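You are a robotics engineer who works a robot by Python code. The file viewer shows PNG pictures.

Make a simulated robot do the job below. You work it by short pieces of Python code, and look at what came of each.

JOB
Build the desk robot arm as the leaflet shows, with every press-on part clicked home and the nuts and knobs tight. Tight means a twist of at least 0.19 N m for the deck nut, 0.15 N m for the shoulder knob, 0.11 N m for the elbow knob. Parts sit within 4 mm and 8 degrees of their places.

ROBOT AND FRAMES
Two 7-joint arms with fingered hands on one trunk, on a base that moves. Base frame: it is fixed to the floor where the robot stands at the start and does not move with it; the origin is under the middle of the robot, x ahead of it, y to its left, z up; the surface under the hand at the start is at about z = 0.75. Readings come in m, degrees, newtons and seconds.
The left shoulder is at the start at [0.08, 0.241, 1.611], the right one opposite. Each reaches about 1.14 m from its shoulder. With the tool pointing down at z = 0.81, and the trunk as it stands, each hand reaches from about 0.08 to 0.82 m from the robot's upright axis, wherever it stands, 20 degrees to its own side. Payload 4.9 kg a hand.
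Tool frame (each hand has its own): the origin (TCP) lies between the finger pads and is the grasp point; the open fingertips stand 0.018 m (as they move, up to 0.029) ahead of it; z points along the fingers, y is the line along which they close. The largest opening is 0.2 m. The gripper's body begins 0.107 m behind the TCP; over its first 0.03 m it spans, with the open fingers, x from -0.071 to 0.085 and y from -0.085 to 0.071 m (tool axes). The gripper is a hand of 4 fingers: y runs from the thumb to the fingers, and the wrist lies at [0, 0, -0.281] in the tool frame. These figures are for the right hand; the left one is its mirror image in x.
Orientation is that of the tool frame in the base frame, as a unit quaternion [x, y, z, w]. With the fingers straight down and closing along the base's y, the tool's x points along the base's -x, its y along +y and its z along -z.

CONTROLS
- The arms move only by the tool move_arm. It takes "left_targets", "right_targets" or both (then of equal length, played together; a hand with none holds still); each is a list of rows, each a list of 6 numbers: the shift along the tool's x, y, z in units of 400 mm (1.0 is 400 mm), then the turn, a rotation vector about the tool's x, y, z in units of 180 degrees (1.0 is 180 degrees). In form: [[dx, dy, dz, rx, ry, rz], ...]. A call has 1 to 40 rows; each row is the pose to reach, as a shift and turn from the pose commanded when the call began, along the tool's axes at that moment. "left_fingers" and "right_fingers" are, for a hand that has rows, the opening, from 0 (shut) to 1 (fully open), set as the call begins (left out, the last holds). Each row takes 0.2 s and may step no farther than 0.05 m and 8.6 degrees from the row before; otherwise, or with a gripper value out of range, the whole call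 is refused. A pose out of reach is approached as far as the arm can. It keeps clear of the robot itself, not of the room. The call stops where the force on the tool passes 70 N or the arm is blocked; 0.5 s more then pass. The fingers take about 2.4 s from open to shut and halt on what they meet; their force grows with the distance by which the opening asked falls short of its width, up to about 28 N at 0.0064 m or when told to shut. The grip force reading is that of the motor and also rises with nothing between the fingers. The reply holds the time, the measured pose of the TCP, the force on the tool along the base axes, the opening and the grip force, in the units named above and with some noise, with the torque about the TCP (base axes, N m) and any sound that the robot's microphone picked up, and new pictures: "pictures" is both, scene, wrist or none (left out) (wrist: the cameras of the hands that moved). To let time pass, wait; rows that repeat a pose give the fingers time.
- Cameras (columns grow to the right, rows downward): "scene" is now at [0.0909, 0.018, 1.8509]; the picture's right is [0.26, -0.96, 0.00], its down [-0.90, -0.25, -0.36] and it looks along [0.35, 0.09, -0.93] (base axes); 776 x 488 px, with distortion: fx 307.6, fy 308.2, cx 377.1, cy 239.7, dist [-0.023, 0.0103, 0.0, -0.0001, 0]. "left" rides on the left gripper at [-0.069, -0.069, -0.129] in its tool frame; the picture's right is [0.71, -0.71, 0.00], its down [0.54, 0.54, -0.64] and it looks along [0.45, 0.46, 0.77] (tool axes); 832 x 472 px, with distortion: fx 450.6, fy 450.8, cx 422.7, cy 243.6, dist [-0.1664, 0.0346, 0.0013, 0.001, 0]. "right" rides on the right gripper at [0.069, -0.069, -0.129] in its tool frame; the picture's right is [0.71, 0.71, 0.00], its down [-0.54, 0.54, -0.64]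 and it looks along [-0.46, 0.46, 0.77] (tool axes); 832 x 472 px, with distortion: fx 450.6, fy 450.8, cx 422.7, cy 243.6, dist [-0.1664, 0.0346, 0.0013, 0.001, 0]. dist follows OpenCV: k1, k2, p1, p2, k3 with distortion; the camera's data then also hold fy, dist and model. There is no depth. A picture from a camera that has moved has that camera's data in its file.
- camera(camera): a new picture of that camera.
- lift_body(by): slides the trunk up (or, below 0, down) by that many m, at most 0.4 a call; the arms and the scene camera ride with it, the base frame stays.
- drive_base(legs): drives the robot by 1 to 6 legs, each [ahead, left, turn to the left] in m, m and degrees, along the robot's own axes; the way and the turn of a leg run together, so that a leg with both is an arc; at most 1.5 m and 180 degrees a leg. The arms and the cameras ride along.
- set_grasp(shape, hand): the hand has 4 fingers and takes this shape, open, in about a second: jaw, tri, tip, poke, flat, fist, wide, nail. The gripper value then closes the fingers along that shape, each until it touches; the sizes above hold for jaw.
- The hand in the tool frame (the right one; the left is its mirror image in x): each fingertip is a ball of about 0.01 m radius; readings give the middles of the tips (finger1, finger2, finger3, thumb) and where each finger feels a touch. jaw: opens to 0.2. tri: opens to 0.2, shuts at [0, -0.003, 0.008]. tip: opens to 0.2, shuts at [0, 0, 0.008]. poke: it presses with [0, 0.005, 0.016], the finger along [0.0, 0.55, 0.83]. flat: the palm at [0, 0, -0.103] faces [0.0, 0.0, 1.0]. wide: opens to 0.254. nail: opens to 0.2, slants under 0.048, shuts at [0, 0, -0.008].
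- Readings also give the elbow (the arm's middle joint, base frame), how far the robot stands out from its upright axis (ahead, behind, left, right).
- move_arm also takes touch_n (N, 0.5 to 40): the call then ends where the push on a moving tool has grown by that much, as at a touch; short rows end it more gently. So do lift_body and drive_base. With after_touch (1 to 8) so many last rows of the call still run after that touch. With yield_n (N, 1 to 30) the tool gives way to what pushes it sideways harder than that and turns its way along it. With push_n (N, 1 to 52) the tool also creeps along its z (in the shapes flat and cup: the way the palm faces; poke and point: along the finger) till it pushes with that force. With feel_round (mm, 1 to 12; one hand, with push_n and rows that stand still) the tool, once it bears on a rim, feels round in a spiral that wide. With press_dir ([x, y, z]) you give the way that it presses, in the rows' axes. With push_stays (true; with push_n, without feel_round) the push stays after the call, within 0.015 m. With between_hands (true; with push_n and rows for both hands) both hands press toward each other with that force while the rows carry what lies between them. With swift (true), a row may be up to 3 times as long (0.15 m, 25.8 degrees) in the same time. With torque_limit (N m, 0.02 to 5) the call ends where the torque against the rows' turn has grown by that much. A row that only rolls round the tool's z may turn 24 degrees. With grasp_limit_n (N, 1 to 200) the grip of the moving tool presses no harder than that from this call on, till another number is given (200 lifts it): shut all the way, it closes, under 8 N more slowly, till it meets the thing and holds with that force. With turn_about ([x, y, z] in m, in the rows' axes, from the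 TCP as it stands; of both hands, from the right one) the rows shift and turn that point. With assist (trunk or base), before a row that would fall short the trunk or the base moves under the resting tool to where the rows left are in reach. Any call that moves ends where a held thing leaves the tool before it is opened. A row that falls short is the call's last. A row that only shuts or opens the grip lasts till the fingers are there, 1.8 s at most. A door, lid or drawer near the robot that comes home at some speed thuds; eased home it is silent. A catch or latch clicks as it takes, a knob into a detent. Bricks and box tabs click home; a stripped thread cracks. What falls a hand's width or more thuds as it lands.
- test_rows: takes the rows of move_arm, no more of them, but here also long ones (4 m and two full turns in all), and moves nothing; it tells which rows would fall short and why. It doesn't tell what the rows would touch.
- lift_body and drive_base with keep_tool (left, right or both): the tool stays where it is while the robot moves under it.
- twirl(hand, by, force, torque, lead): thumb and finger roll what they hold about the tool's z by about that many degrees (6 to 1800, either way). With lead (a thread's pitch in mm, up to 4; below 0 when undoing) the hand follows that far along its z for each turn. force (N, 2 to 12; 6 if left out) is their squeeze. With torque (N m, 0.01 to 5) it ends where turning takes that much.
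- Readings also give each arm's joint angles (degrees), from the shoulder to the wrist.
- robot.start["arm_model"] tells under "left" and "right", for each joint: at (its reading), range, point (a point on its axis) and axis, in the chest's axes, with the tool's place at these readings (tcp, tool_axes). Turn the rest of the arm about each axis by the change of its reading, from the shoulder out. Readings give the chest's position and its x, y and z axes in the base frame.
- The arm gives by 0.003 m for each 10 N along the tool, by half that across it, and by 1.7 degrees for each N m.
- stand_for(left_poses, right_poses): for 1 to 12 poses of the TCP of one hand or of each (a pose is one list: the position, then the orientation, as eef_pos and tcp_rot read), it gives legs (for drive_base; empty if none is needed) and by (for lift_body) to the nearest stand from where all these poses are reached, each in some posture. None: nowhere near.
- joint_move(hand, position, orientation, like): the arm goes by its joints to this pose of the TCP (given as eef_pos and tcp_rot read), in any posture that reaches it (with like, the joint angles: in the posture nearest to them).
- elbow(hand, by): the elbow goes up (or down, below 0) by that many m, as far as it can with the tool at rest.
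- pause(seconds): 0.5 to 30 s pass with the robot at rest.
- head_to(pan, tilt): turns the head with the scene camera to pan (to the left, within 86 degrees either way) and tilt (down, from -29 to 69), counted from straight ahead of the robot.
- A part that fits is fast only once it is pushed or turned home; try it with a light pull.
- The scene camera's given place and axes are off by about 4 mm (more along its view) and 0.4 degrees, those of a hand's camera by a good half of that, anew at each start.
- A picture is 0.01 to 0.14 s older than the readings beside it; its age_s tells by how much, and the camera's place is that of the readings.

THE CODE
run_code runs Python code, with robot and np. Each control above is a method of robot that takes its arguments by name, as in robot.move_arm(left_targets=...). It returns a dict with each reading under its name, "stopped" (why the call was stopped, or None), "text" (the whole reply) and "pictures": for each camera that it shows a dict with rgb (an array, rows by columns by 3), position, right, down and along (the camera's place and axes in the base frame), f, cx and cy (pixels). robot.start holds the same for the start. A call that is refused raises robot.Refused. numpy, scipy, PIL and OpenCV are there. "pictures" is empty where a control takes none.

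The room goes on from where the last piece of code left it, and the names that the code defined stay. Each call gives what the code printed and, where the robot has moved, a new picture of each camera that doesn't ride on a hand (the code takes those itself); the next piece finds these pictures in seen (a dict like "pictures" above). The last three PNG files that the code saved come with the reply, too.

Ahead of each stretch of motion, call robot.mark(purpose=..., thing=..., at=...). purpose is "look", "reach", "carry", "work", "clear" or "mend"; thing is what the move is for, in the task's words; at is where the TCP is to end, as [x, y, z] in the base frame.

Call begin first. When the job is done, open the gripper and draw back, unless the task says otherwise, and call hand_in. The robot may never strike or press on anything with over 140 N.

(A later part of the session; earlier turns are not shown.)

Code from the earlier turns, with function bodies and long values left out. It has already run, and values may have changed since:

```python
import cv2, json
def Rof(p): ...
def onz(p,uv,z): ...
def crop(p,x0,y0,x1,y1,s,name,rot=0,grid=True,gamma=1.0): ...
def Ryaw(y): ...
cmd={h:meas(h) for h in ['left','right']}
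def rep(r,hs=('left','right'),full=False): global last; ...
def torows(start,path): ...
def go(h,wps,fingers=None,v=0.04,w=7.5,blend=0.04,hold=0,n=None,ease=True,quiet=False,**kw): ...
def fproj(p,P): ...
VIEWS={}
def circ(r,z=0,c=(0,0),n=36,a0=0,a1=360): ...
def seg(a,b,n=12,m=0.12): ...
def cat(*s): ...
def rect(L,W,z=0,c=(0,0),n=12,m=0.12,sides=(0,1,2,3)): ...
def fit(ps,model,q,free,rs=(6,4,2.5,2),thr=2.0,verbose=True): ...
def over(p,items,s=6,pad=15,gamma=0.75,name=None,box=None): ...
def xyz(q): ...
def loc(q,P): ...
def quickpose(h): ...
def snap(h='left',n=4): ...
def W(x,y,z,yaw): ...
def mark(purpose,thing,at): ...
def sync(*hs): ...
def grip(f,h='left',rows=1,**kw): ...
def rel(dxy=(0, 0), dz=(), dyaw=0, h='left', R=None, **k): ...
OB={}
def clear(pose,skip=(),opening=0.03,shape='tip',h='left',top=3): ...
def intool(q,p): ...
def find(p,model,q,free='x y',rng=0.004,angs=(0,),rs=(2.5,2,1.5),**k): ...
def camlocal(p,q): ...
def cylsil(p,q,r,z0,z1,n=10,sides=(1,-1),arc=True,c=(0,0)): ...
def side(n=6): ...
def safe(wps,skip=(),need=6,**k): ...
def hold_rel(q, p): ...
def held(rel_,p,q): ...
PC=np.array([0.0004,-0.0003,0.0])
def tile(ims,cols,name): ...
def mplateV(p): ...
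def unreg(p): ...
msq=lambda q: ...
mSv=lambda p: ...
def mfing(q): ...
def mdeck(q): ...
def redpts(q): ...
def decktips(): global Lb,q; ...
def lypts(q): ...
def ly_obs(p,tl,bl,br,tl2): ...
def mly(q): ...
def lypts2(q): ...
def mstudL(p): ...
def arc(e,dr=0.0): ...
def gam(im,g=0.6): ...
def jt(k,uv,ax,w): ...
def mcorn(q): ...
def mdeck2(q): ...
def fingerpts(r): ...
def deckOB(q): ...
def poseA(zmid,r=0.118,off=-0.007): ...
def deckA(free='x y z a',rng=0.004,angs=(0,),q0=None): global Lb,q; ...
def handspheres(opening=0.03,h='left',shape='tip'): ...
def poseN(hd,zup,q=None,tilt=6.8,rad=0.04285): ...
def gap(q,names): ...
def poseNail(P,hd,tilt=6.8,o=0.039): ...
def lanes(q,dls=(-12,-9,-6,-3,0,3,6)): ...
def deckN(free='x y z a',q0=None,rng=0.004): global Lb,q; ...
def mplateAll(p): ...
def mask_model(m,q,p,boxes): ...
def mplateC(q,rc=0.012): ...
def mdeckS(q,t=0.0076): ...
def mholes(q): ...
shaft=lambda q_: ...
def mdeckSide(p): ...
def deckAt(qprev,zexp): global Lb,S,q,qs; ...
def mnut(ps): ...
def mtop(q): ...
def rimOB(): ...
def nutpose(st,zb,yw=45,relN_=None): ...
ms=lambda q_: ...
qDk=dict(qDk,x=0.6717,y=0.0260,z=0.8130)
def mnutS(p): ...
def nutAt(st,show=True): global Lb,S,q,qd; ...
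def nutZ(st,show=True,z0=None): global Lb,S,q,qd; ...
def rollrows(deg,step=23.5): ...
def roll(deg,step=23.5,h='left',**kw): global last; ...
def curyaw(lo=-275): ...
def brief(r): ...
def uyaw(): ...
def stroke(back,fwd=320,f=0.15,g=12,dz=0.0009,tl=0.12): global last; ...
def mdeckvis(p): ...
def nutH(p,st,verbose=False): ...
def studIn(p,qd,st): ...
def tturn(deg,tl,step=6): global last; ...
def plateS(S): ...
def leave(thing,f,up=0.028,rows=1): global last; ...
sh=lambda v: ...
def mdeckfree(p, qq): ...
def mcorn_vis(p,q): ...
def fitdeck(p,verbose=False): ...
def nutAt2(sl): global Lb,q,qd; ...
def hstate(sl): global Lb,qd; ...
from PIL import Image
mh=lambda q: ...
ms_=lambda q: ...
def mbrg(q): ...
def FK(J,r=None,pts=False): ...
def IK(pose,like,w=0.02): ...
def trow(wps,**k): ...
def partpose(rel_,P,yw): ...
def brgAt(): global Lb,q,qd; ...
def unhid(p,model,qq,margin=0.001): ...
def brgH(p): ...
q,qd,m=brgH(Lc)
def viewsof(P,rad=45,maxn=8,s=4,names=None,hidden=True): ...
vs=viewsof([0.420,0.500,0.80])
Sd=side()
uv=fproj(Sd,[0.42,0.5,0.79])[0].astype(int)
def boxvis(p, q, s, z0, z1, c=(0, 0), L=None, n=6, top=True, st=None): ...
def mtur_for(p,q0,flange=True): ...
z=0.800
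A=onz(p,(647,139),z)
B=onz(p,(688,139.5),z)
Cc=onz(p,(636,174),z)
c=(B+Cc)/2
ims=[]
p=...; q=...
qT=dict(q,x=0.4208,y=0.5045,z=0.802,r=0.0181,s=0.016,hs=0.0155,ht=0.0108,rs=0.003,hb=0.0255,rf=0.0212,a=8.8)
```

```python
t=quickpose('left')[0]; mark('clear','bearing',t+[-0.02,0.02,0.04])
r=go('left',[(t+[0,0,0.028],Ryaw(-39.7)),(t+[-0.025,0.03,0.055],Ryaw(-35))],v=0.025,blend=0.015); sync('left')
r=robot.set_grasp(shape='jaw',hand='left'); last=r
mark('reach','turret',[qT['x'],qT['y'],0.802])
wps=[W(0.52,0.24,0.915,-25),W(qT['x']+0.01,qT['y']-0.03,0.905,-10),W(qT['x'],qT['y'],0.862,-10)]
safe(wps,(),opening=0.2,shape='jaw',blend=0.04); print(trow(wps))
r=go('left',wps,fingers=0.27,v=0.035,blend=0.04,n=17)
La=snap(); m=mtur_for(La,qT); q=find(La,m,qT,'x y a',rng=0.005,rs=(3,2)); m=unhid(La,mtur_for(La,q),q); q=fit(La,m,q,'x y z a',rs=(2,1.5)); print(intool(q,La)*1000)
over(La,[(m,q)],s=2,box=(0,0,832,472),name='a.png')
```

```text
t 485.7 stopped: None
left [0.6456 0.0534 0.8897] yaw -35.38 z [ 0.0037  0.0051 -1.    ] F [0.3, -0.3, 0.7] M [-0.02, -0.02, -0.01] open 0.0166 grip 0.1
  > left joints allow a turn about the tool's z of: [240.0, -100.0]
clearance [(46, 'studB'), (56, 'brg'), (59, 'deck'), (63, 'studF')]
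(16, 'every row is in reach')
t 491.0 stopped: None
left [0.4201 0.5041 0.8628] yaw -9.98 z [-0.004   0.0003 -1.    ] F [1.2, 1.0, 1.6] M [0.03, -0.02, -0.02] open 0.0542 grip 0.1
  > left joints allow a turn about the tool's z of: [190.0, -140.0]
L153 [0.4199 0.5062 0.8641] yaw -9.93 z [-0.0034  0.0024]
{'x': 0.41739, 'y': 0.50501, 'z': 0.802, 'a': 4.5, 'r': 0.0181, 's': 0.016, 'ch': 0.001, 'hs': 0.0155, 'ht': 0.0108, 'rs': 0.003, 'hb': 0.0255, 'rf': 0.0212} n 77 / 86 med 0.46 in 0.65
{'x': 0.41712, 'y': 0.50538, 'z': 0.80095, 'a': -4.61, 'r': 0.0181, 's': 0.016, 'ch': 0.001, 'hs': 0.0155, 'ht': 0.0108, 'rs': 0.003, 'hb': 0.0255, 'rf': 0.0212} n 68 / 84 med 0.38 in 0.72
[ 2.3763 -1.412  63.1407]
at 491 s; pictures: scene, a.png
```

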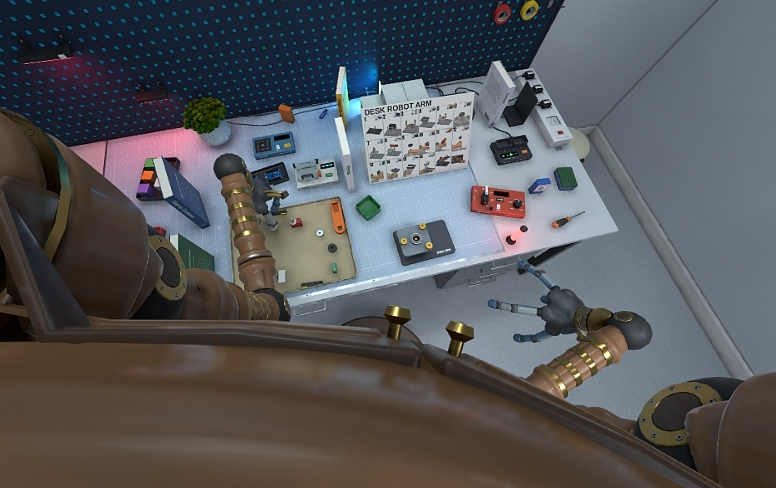

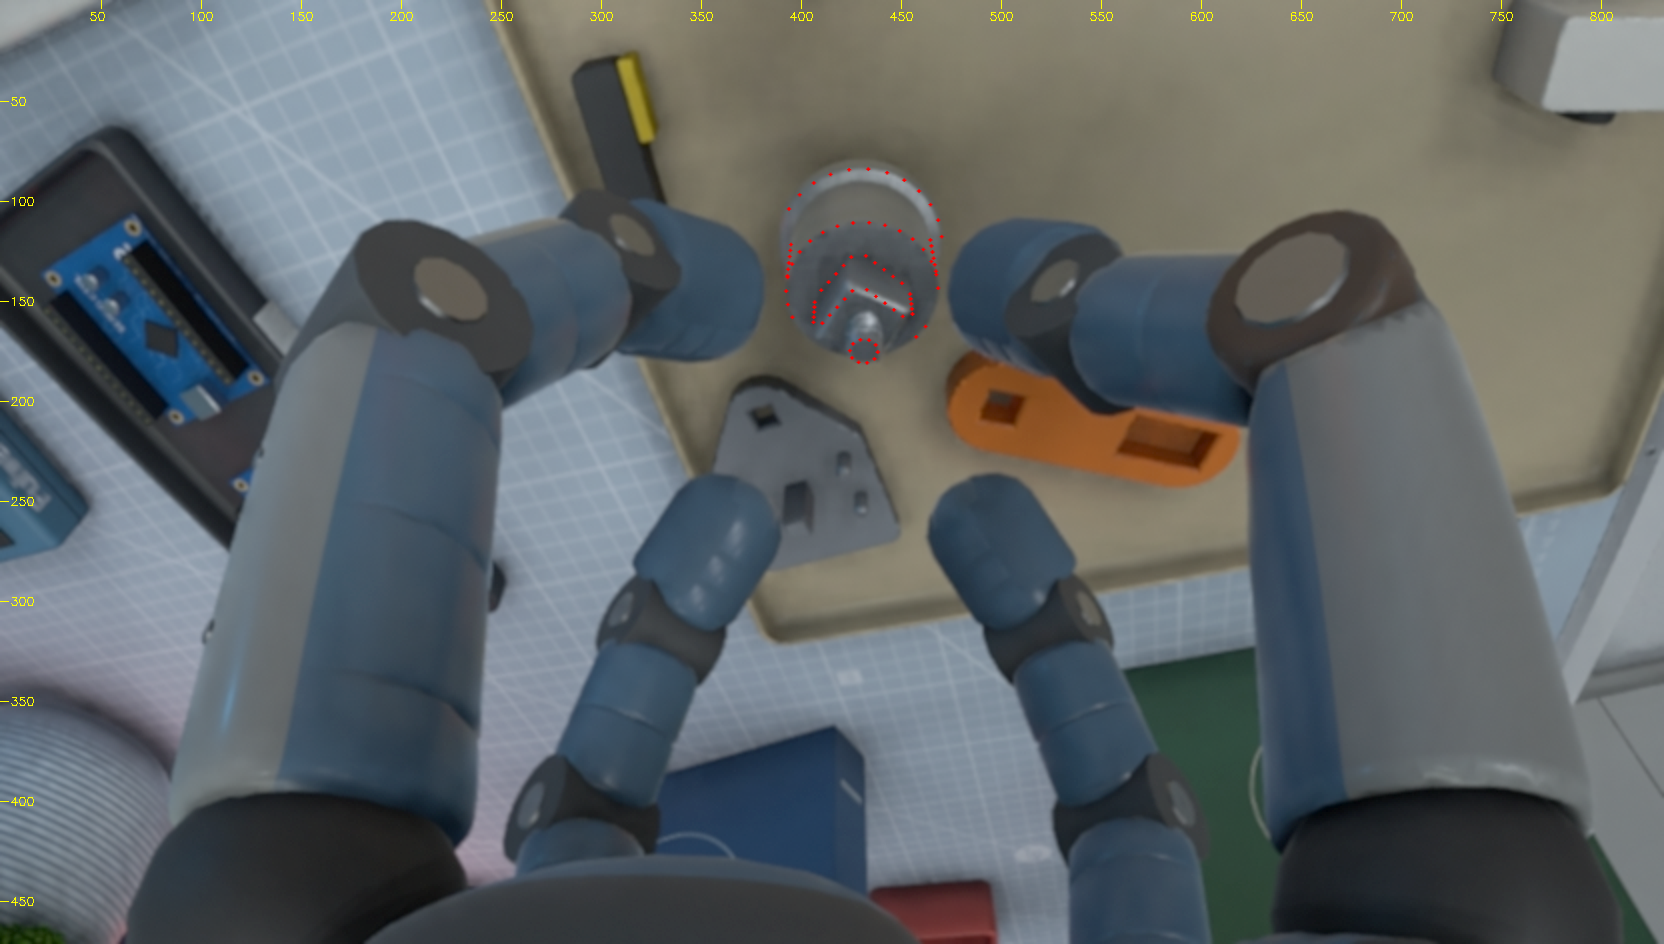

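```python
Lpalm=La
def stretch(I,lo=1,hi=99.5):
    a=np.array(I).astype(float); l,h=np.percentile(a,lo),np.percentile(a,hi); return Image.fromarray(np.clip((a-l)/(h-l)*255,0,255).astype(np.uint8))
q=dict(q,a=8.8,z=0.802); m=mtur_for(La,q); q=fit(La,m,q,'x y',rs=(2.5,2,1.5),thr=1.0); q=fit(La,m,q,'x y z a',rs=(1.5,1.2),thr=1.0)
tile([stretch(over(La,[(m,q)],s=8,box=(380,72,480,190))),stretch(crop(La,380,72,480,190,8,None,grid=False))],2,'a.png'); print(intool(q,La)*1000)
```

```text
{'x': 0.41737, 'y': 0.50503, 'z': 0.802, 'a': 8.8, 'r': 0.0181, 's': 0.016, 'ch': 0.001, 'hs': 0.0155, 'ht': 0.0108, 'rs': 0.003, 'hb': 0.0255, 'rf': 0.0212} n 81 / 86 med 0.49 in 0.64
{'x': 0.41724, 'y': 0.50523, 'z': 0.80141, 'a': 11.77, 'r': 0.0181, 's': 0.016, 'ch': 0.001, 'hs': 0.0155, 'ht': 0.0108, 'rs': 0.003, 'hb': 0.0255, 'rf': 0.0212} n 71 / 86 med 0.39 in 0.76
[ 2.242  -1.5318 62.6813]
at 491 s; pictures: a.png
```

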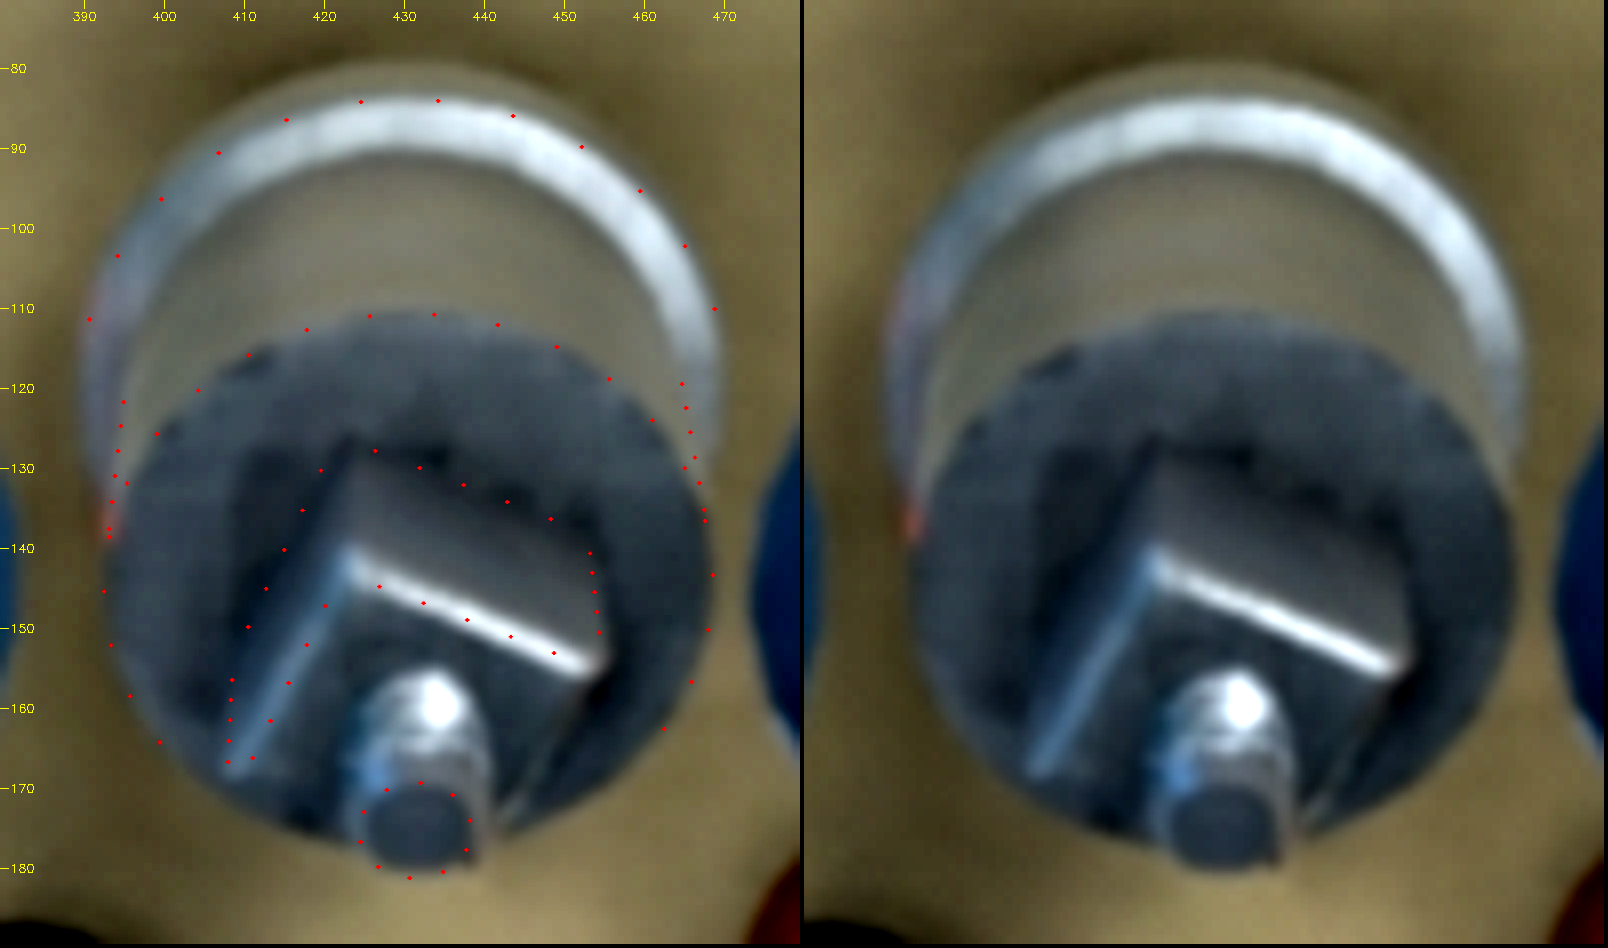

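```python
P=onz(La,[(423.5,142.2),(453,155),(408.5,168)],0.8165); print(np.degrees(np.arctan2(*(P[1]-P[0])[1::-1]))%90,np.degrees(np.arctan2(*(P[2]-P[0])[1::-1]))%90,np.linalg.norm(P[1]-P[0]),np.linalg.norm(P[2]-P[0]))
qT=dict(q,a=8.8); sync('left'); R=Ryaw(-10); g=xyz(qT)-R.apply(PC)
r=go('left',[(g+[0,0,0.035],R),(g+[0,0,0.001],R)],v=0.016,blend=0.01)
Lb=snap(); m=unhid(Lb,mtur_for(Lb,qT),qT); q=find(Lb,m,qT,'x y',rng=0.003,rs=(2.5,2),thr=1.0); q=fit(Lb,m,q,'x y z',rs=(1.5,1.2),thr=1.0); print(intool(q,Lb)*1000-PC*1000)
stretch(over(Lb,[(m,q)],s=4,box=(310,110,550,340))).save('a.png')
```

```text
9.03824088112583 7.428333825899429 0.014560608985605582 0.014715949931198615
t 492.7 stopped: None
left [0.4175 0.5044 0.8017] yaw -9.87 z [ 0.0003  0.004  -1.    ] F [-0.3, -0.4, 0.4] M [0.0, 0.03, 0.01] open 0.0542 grip 0.2
  > left joints allow a turn about the tool's z of: [190.0, -140.0]
L154 [0.4178 0.5036 0.8037] yaw -9.97 z [0.0019 0.0045]
{'x': 0.41584, 'y': 0.50572, 'z': 0.80141, 'a': 8.8, 'r': 0.0181, 's': 0.016, 'ch': 0.001, 'hs': 0.0155, 'ht': 0.0108, 'rs': 0.003, 'hb': 0.0255, 'rf': 0.0212} n 77 / 83 med 0.75 in 0.52
{'x': 0.41715, 'y': 0.50399, 'z': 0.80375, 'a': 8.8, 'r': 0.0181, 's': 0.016, 'ch': 0.001, 'hs': 0.0155, 'ht': 0.0108, 'rs': 0.003, 'hb': 0.0255, 'rf': 0.0212} n 76 / 83 med 0.32 in 0.82
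[ 0.2715  0.5635 -0.0926]
at 493 s; pictures: scene, a.png
```

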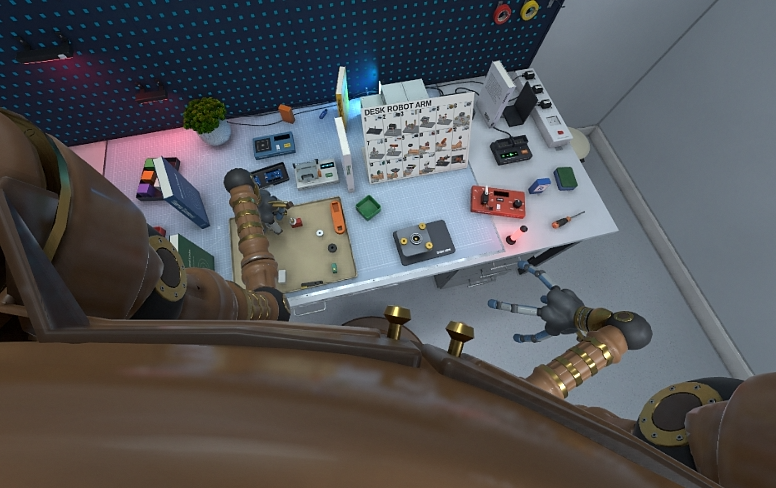

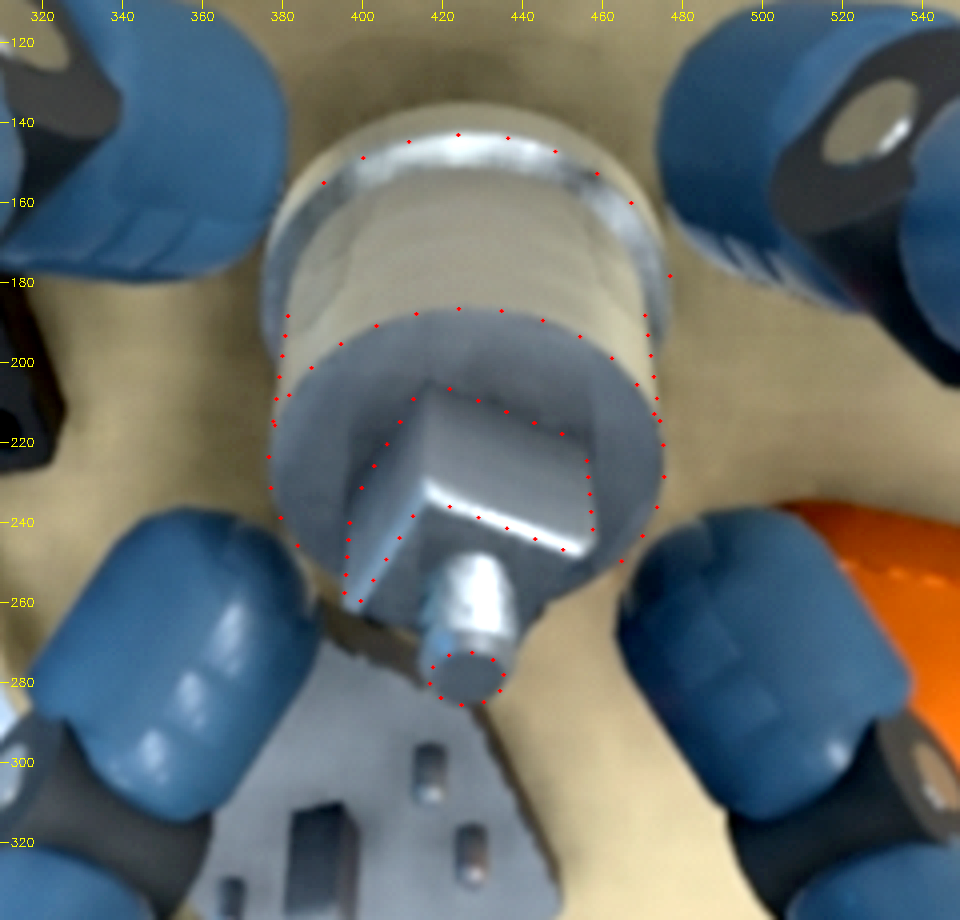

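```python
r=grip(0,grasp_limit_n=12); last=r
if r['left_grip_force']<7: r=grip(0,grasp_limit_n=12); last=r
print(r['left_fingertips'])
Lc=snap(); m=unhid(Lc,mtur_for(Lc,q),q); q=fit(Lc,m,q,'x y z',rs=(2.5,1.5,1.2),thr=1.0); q=fit(Lc,m,q,'x y z a tx ty',rs=(1.5,1.2),thr=1.0) if 'tx' in q else fit(Lc,m,dict(q,tx=0,ty=0),'x y z a tx ty',rs=(1.5,1.2),thr=1.0); print(intool(q,Lc)*1000)
stretch(over(Lc,[(m,q)],s=4,box=(310,110,550,340))).save('a.png')
```

```text
t 494.2 stopped: None
left [0.4174 0.5043 0.8014] yaw -9.87 z [ 0.0003  0.004  -1.    ] F [-0.3, 0.2, 0.4] M [-0.02, 0.0, -0.01] open 0.0314 grip 8.1
  > left_mean force: [0.09, -0.28, 0.29]
  > left_touch: [[-0.0184, 0.0006, 0.0076], [0.0019, 0.0189, 0.0084], [0.0181, 0.0016, 0.0076], [-0.0003, -0.0169, 0.0078]]
  > right_mean force: [0.26, -0.2, 0.13]
  > left joints allow a turn about the tool's z of: [190.0, -140.0]
[[-0.0249, 0.0002, 0.008], [-0.0003, 0.0272, 0.0082], [0.0253, -0.0002, 0.0084], [0.0, -0.0242, 0.0082]]
L155 [0.4177 0.5034 0.8034] yaw -9.97 z [0.0017 0.0044]
{'x': 0.41674, 'y': 0.50516, 'z': 0.80381, 'a': 8.8, 'r': 0.0181, 's': 0.016, 'ch': 0.001, 'hs': 0.0155, 'ht': 0.0108, 'rs': 0.003, 'hb': 0.0255, 'rf': 0.0212} n 53 / 71 med 0.30 in 0.81
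{'x': 0.41668, 'y': 0.50521, 'z': 0.80358, 'a': 7.52, 'r': 0.0181, 's': 0.016, 'ch': 0.001, 'hs': 0.0155, 'ht': 0.0108, 'rs': 0.003, 'hb': 0.0255, 'rf': 0.0212, 'tx': -0.83, 'ty': -0.55} n 59 / 71 med 0.27 in 0.88
[ 1.3624  1.6026 -0.2183]
at 494 s; pictures: scene, a.png
```

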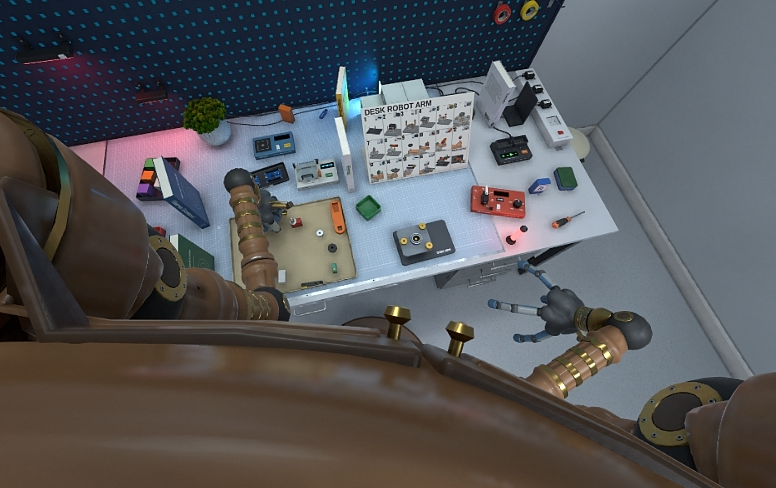

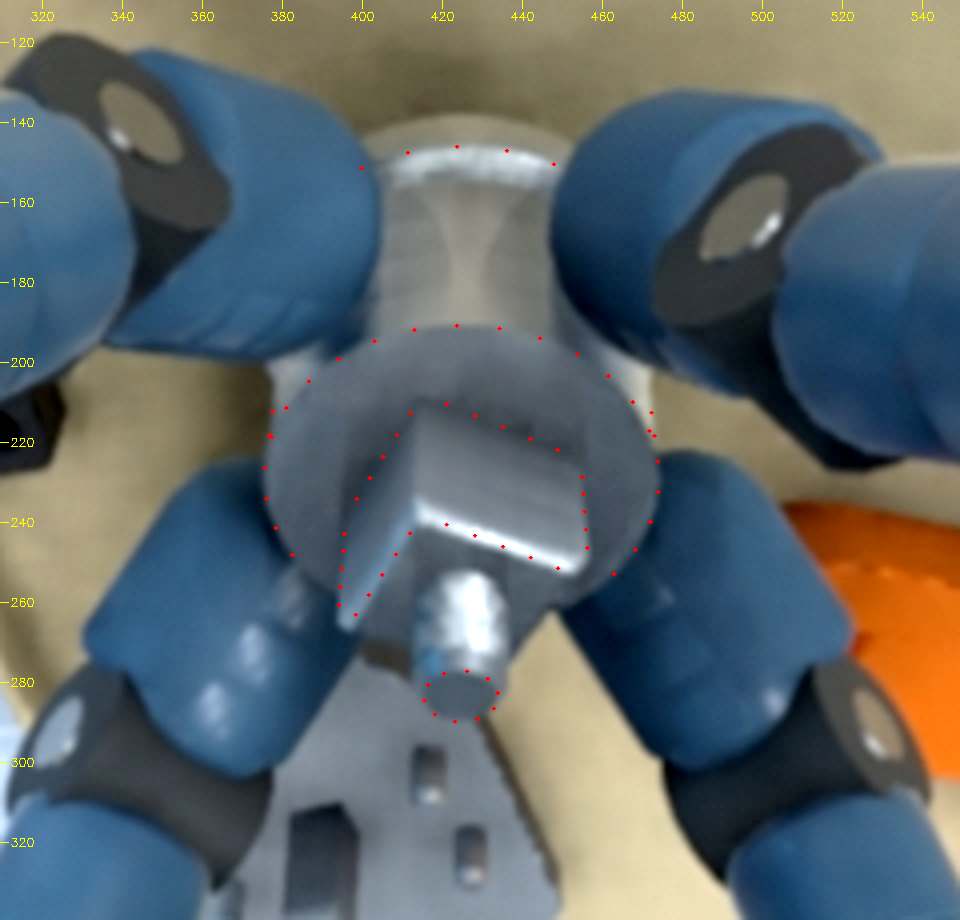

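```python
q0=dict(q,tx=0,ty=0,x=0.41715,y=0.50399,z=0.80375,a=8.8); m0=unhid(Lb,mtur_for(Lb,q0),q0); q0=fit(Lb,m0,q0,'x y z a tx ty',rs=(1.5,1.2),thr=1.0); qT0=q0
relT=hold_rel(q,Lc); qT=q
mark('carry','turret',[0.672,0.024,0.852]); OB.pop('turret')
sync('left'); p0,R0_=cmd['left']
YT=-9.97+(-39.8-8.8+90)
H=partpose(relT,[0.6720,0.0240,0.823+0.050+0.012],YT); print(H[0],YT)
wps=[(p0+[0,0,0.03],R0_),(p0+[0.01,-0.02,0.10],R0_),W(0.53,0.22,0.925,12),(H[0]+[-0.012,0.015,0.03],H[1]),H]
safe(wps,(),need=4,opening=0.036,shape='jaw',blend=0.03)
n,tr=trow(wps,v=0.035,w=8.2,blend=0.03); print(n,tr)
if 'every row' in tr:
    r=go('left',wps,v=0.035,w=8.2,blend=0.03)
def turAt():
    global Lb,q,qd
    Lb=snap(); q=held(relT,Lb,qT); m=unhid(Lb,mtur_for(Lb,q),q); q=fit(Lb,m,q,'x y z a tx ty',rs=(2,1.5,1.2),thr=1.0); qd=fitdeck(Lb,True)
    e=xyz(q)-xyz(qd); print('body top from the deck middle mm',e*1000,'in tool',intool(q,Lb)*1000,'stem foot',(loc(q,[0,0,-0.050])[0]-xyz(qd))*1000,'angle to deck',(q['a']-qd['a']+45)%90-45)
    I1=over(Lb,[(m,q),(mdeckfree(Lb,qd),qd)],s=3,box=(240,40,620,370))
    Sd=side(); uv=fproj(Sd,xyz(qDk))[0].astype(int); I2=crop(Sd,uv[0]-35,uv[1]-15,uv[0]+35,uv[1]+85,10,None,gamma=0.7); tile([I1,I2],2,'a.png'); return e
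e=turAt()
```

```text
{'x': 0.41705, 'y': 0.50408, 'z': 0.80345, 'a': 5.96, 'r': 0.0181, 's': 0.016, 'ch': 0.001, 'hs': 0.0155, 'ht': 0.0108, 'rs': 0.003, 'hb': 0.0255, 'rf': 0.0212, 'tx': -0.1, 'ty': -0.36} n 73 / 84 med 0.21 in 0.89
[0.674  0.0233 0.8848] 31.430000000000007
clearance [(29, 'fore'), (34, 'fing2'), (34, 'red'), (40, 'studB')]
21 every row is in reach
t 499.6 stopped: None
left [0.6736 0.0254 0.8822] yaw 31.32 z [ 0.0019  0.0005 -1.    ] F [-0.1, 0.4, -1.3] M [0.03, 0.02, 0.0] open 0.0318 grip 11.6
  > left_touch: [[-0.0182, 0.0011, 0.0074], [0.0006, 0.0193, 0.0067], [0.0182, 0.0016, 0.007], [-0.0009, -0.0173, 0.0084]]
  > left joints allow a turn about the tool's z of: [360.0, -30.0]
L156 [0.6746 0.0255 0.8834] yaw 31.45 z [0.003  0.0006]
{'x': 0.67327, 'y': 0.02642, 'z': 0.88434, 'a': 50.47, 'r': 0.0181, 's': 0.016, 'ch': 0.001, 'hs': 0.0155, 'ht': 0.0108, 'rs': 0.003, 'hb': 0.0255, 'rf': 0.0212, 'tx': -0.4, 'ty': 0.03} n 61 / 72 med 0.15 in 0.79
{'x': 0.67167, 'y': 0.02304, 'z': 0.81277, 'a': -40.01, 'L': 0.11111, 'W': 0.1059, 'ox': -0.00474, 'rs': 0.02198, 'rh': 0.00377, 'hs': 0.04605, 'rc': 0.01451, 'tx': 0, 'ty': 0} n 83 / 95 med 0.26 in 0.87
body top from the deck middle mm [ 1.5935  3.3719 71.5769] in tool [ 0.7024  1.4887 -0.9127] stem foot [ 1.5653  3.0235 21.5781] angle to deck 0.4850061447774294
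at 500 s; pictures: scene, a.png
```

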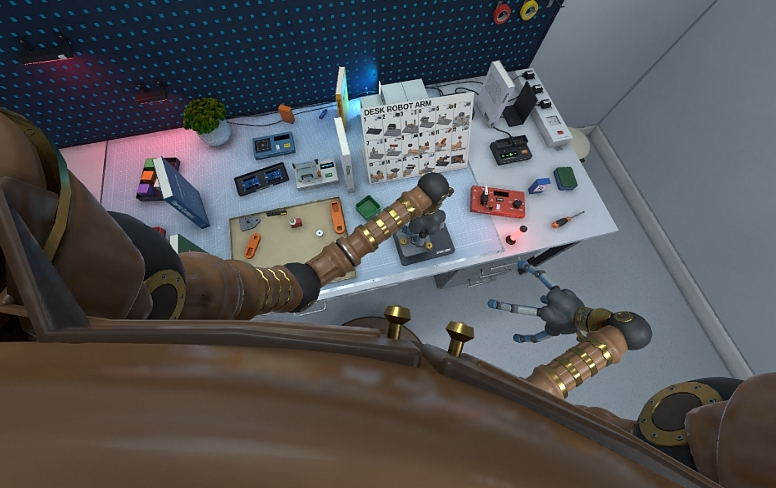

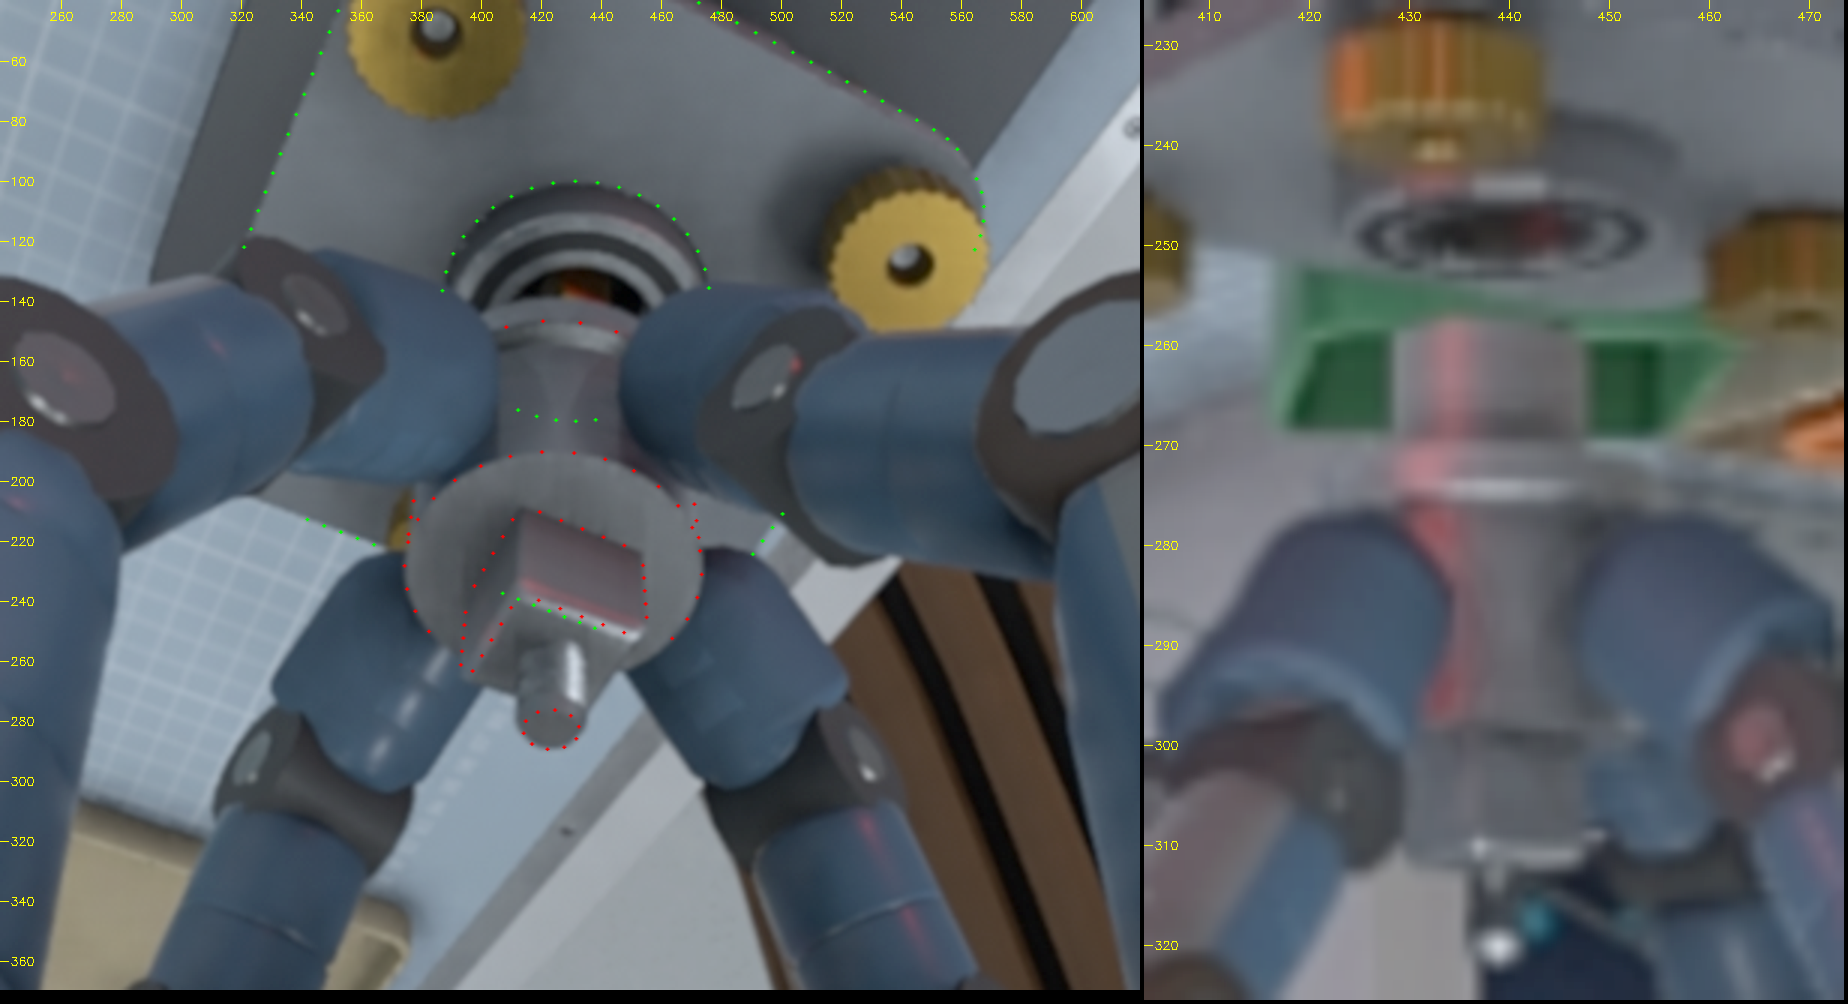

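```python
relT=hold_rel(q,Lb); qT=q
sync('left'); ef=loc(q,[0,0,-0.050])[0]-xyz(qd); dz=0.0125-ef[2]
r=rel(-ef[:2]*0.8,[dz*0.5,dz],v=0.008,blend=0.004)
e=turAt()
```

```text
t 500.5 stopped: None
left [0.6717 0.0218 0.8721] yaw 31.32 z [ 0.0019  0.0005 -1.    ] F [-0.2, -0.2, -0.7] M [0.0, -0.02, 0.02] open 0.0318 grip 12.4
  > left_touch: [[-0.018, 0.0011, 0.0081], [-0.0007, 0.0184, 0.0068], [0.018, 0.0016, 0.0069], [-0.0009, -0.0163, 0.0083]]
  > left joints allow a turn about the tool's z of: [360.0, -30.0]
L157 [0.6724 0.0233 0.8747] yaw 31.33 z [0.0012 0.0038]
{'x': 0.67101, 'y': 0.02418, 'z': 0.87563, 'a': 50.79, 'r': 0.0181, 's': 0.016, 'ch': 0.001, 'hs': 0.0155, 'ht': 0.0108, 'rs': 0.003, 'hb': 0.0255, 'rf': 0.0212, 'tx': -0.29, 'ty': 0.05} n 60 / 72 med 0.21 in 0.82
{'x': 0.67131, 'y': 0.02411, 'z': 0.81372, 'a': -40.07, 'L': 0.11111, 'W': 0.1059, 'ox': -0.00474, 'rs': 0.02198, 'rh': 0.00377, 'hs': 0.04605, 'rc': 0.01451, 'tx': 0, 'ty': 0} n 72 / 93 med 0.21 in 0.93
body top from the deck middle mm [-0.2974  0.0746 61.9087] in tool [ 0.701   1.4428 -0.9467] stem foot [-0.3382 -0.1745 11.9093] angle to deck 0.8563711311768714
at 501 s; pictures: scene, a.png
```

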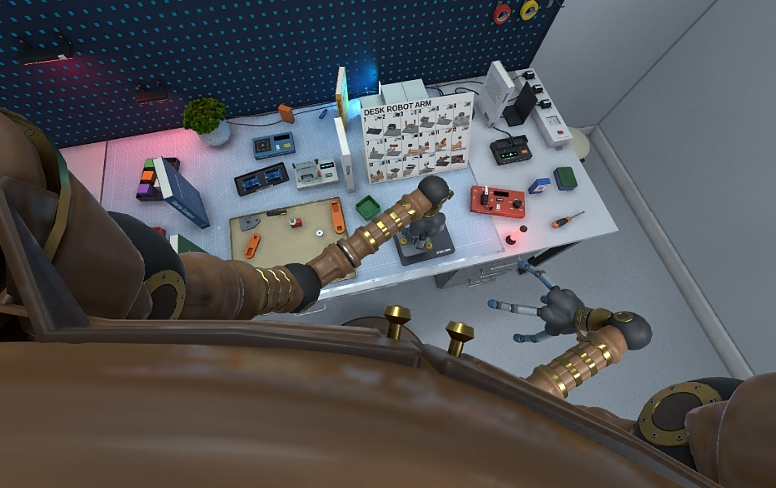

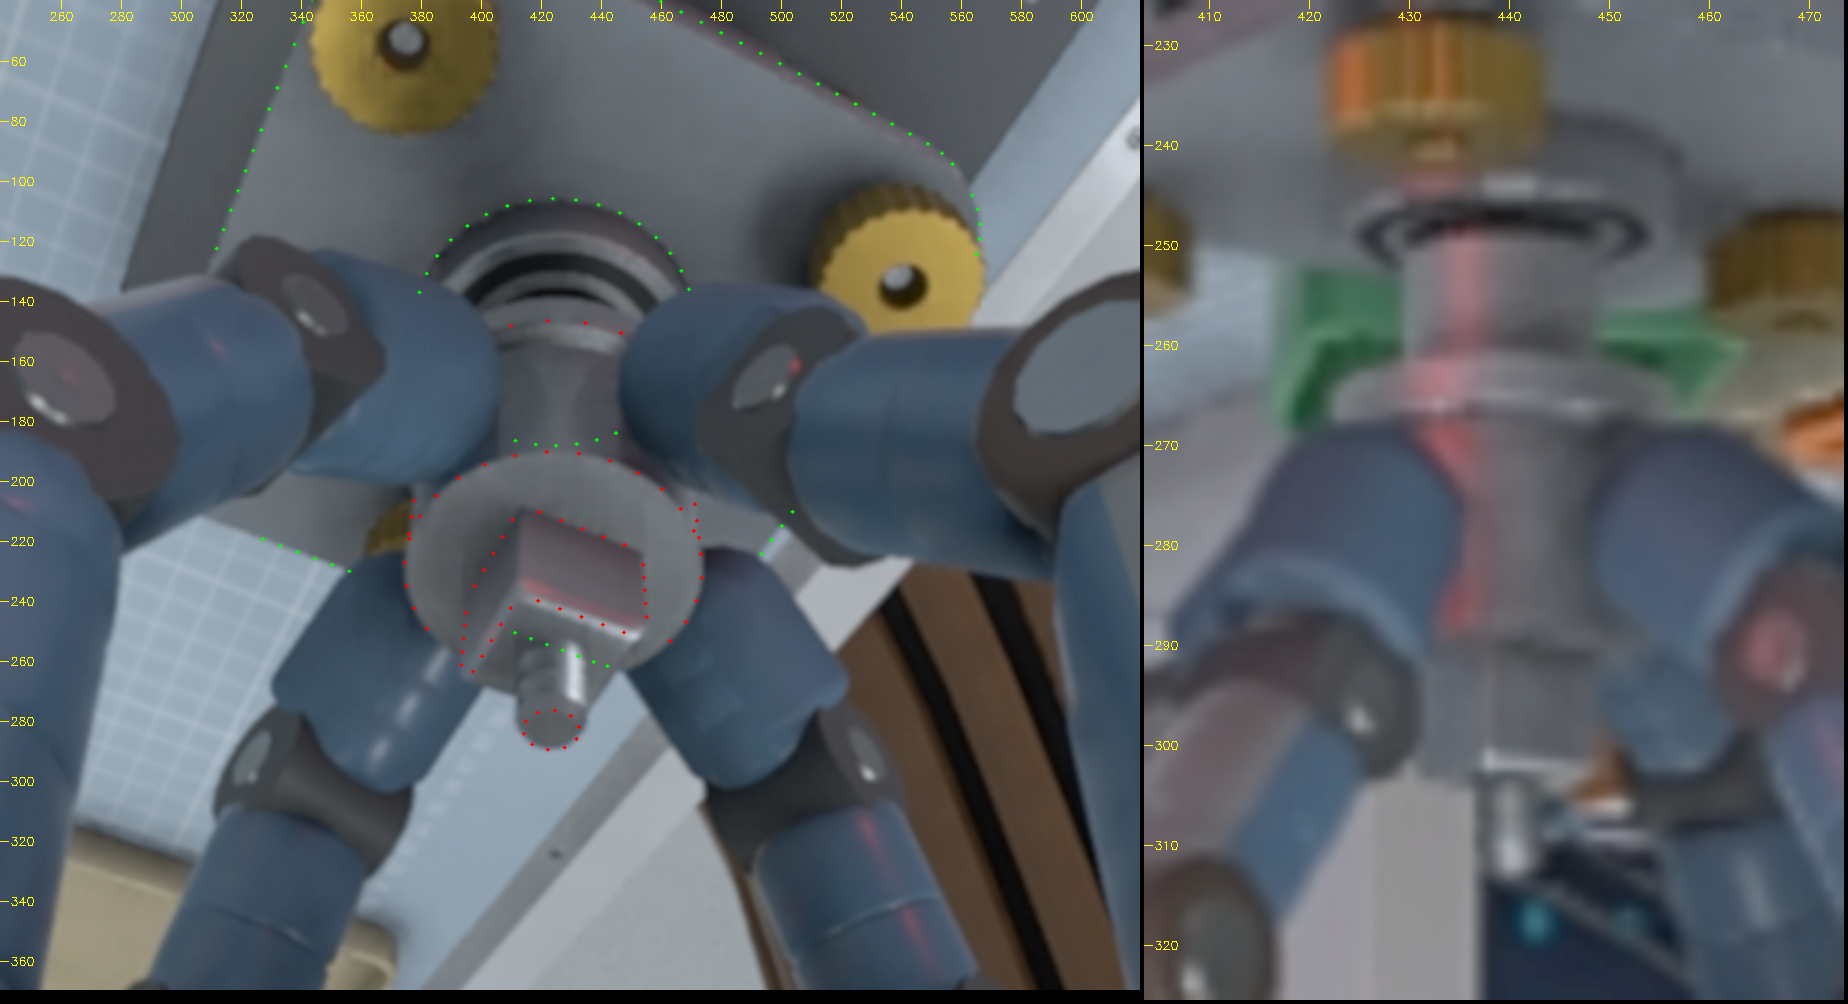

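```python
p0,R0_=cmd['left']
path=[(p0+[0.0002,0.0001,-z],R0_) for z in (0.0015,0.0035,0.006,0.0085,0.011,0.014,0.017,0.020,0.023)]
r=robot.move_arm(left_targets=torows(cmd['left'],path),touch_n=4); rep(r,['left']); sync('left')
e=turAt()
```

```text
t 503.1 stopped: stopped in row 9 (left hand): the force on the tool changed by as much as was asked; the commanded pose now lies on the row's line, as far along as the tool got
left [0.6714 0.0233 0.8519] yaw 31.32 z [ 0.0014  0.0025 -1.    ] F [0.0, 0.3, -0.4] M [0.05, 0.02, 0.0] open 0.0314 grip 11.8
  > left_touch: [[-0.0176, 0.0016, 0.008], [-0.0001, 0.0199, 0.0068], [0.0179, 0.0011, 0.0069], [-0.0004, -0.0157, 0.0077]]
  > left joints allow a turn about the tool's z of: [360.0, -30.0]
  > heard: snap
  > stopped in row 9 (left hand): the force on the tool changed by as much as was asked; the commanded pose now lies on the row's line, as far along as the tool got
L158 [0.6732 0.0235 0.8547] yaw 31.36 z [0.0016 0.0032]
{'x': 0.67155, 'y': 0.02441, 'z': 0.85582, 'a': 50.26, 'r': 0.0181, 's': 0.016, 'ch': 0.001, 'hs': 0.0155, 'ht': 0.0108, 'rs': 0.003, 'hb': 0.0255, 'rf': 0.0212, 'tx': 0.4, 'ty': 0.58} n 64 / 72 med 0.17 in 0.89
{'x': 0.67192, 'y': 0.02407, 'z': 0.81366, 'a': -40.05, 'L': 0.11111, 'W': 0.1059, 'ox': -0.00474, 'rs': 0.02198, 'rh': 0.00377, 'hs': 0.04605, 'rc': 0.01451, 'tx': 0, 'ty': 0} n 70 / 89 med 0.18 in 0.89
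body top from the deck middle mm [-0.3661  0.3385 42.1685] in tool [ 0.9399  1.6333 -1.1006] stem foot [-0.8739  0.6839 -7.8277] angle to deck 0.30825426733883887
at 503 s; pictures: scene, a.png
```

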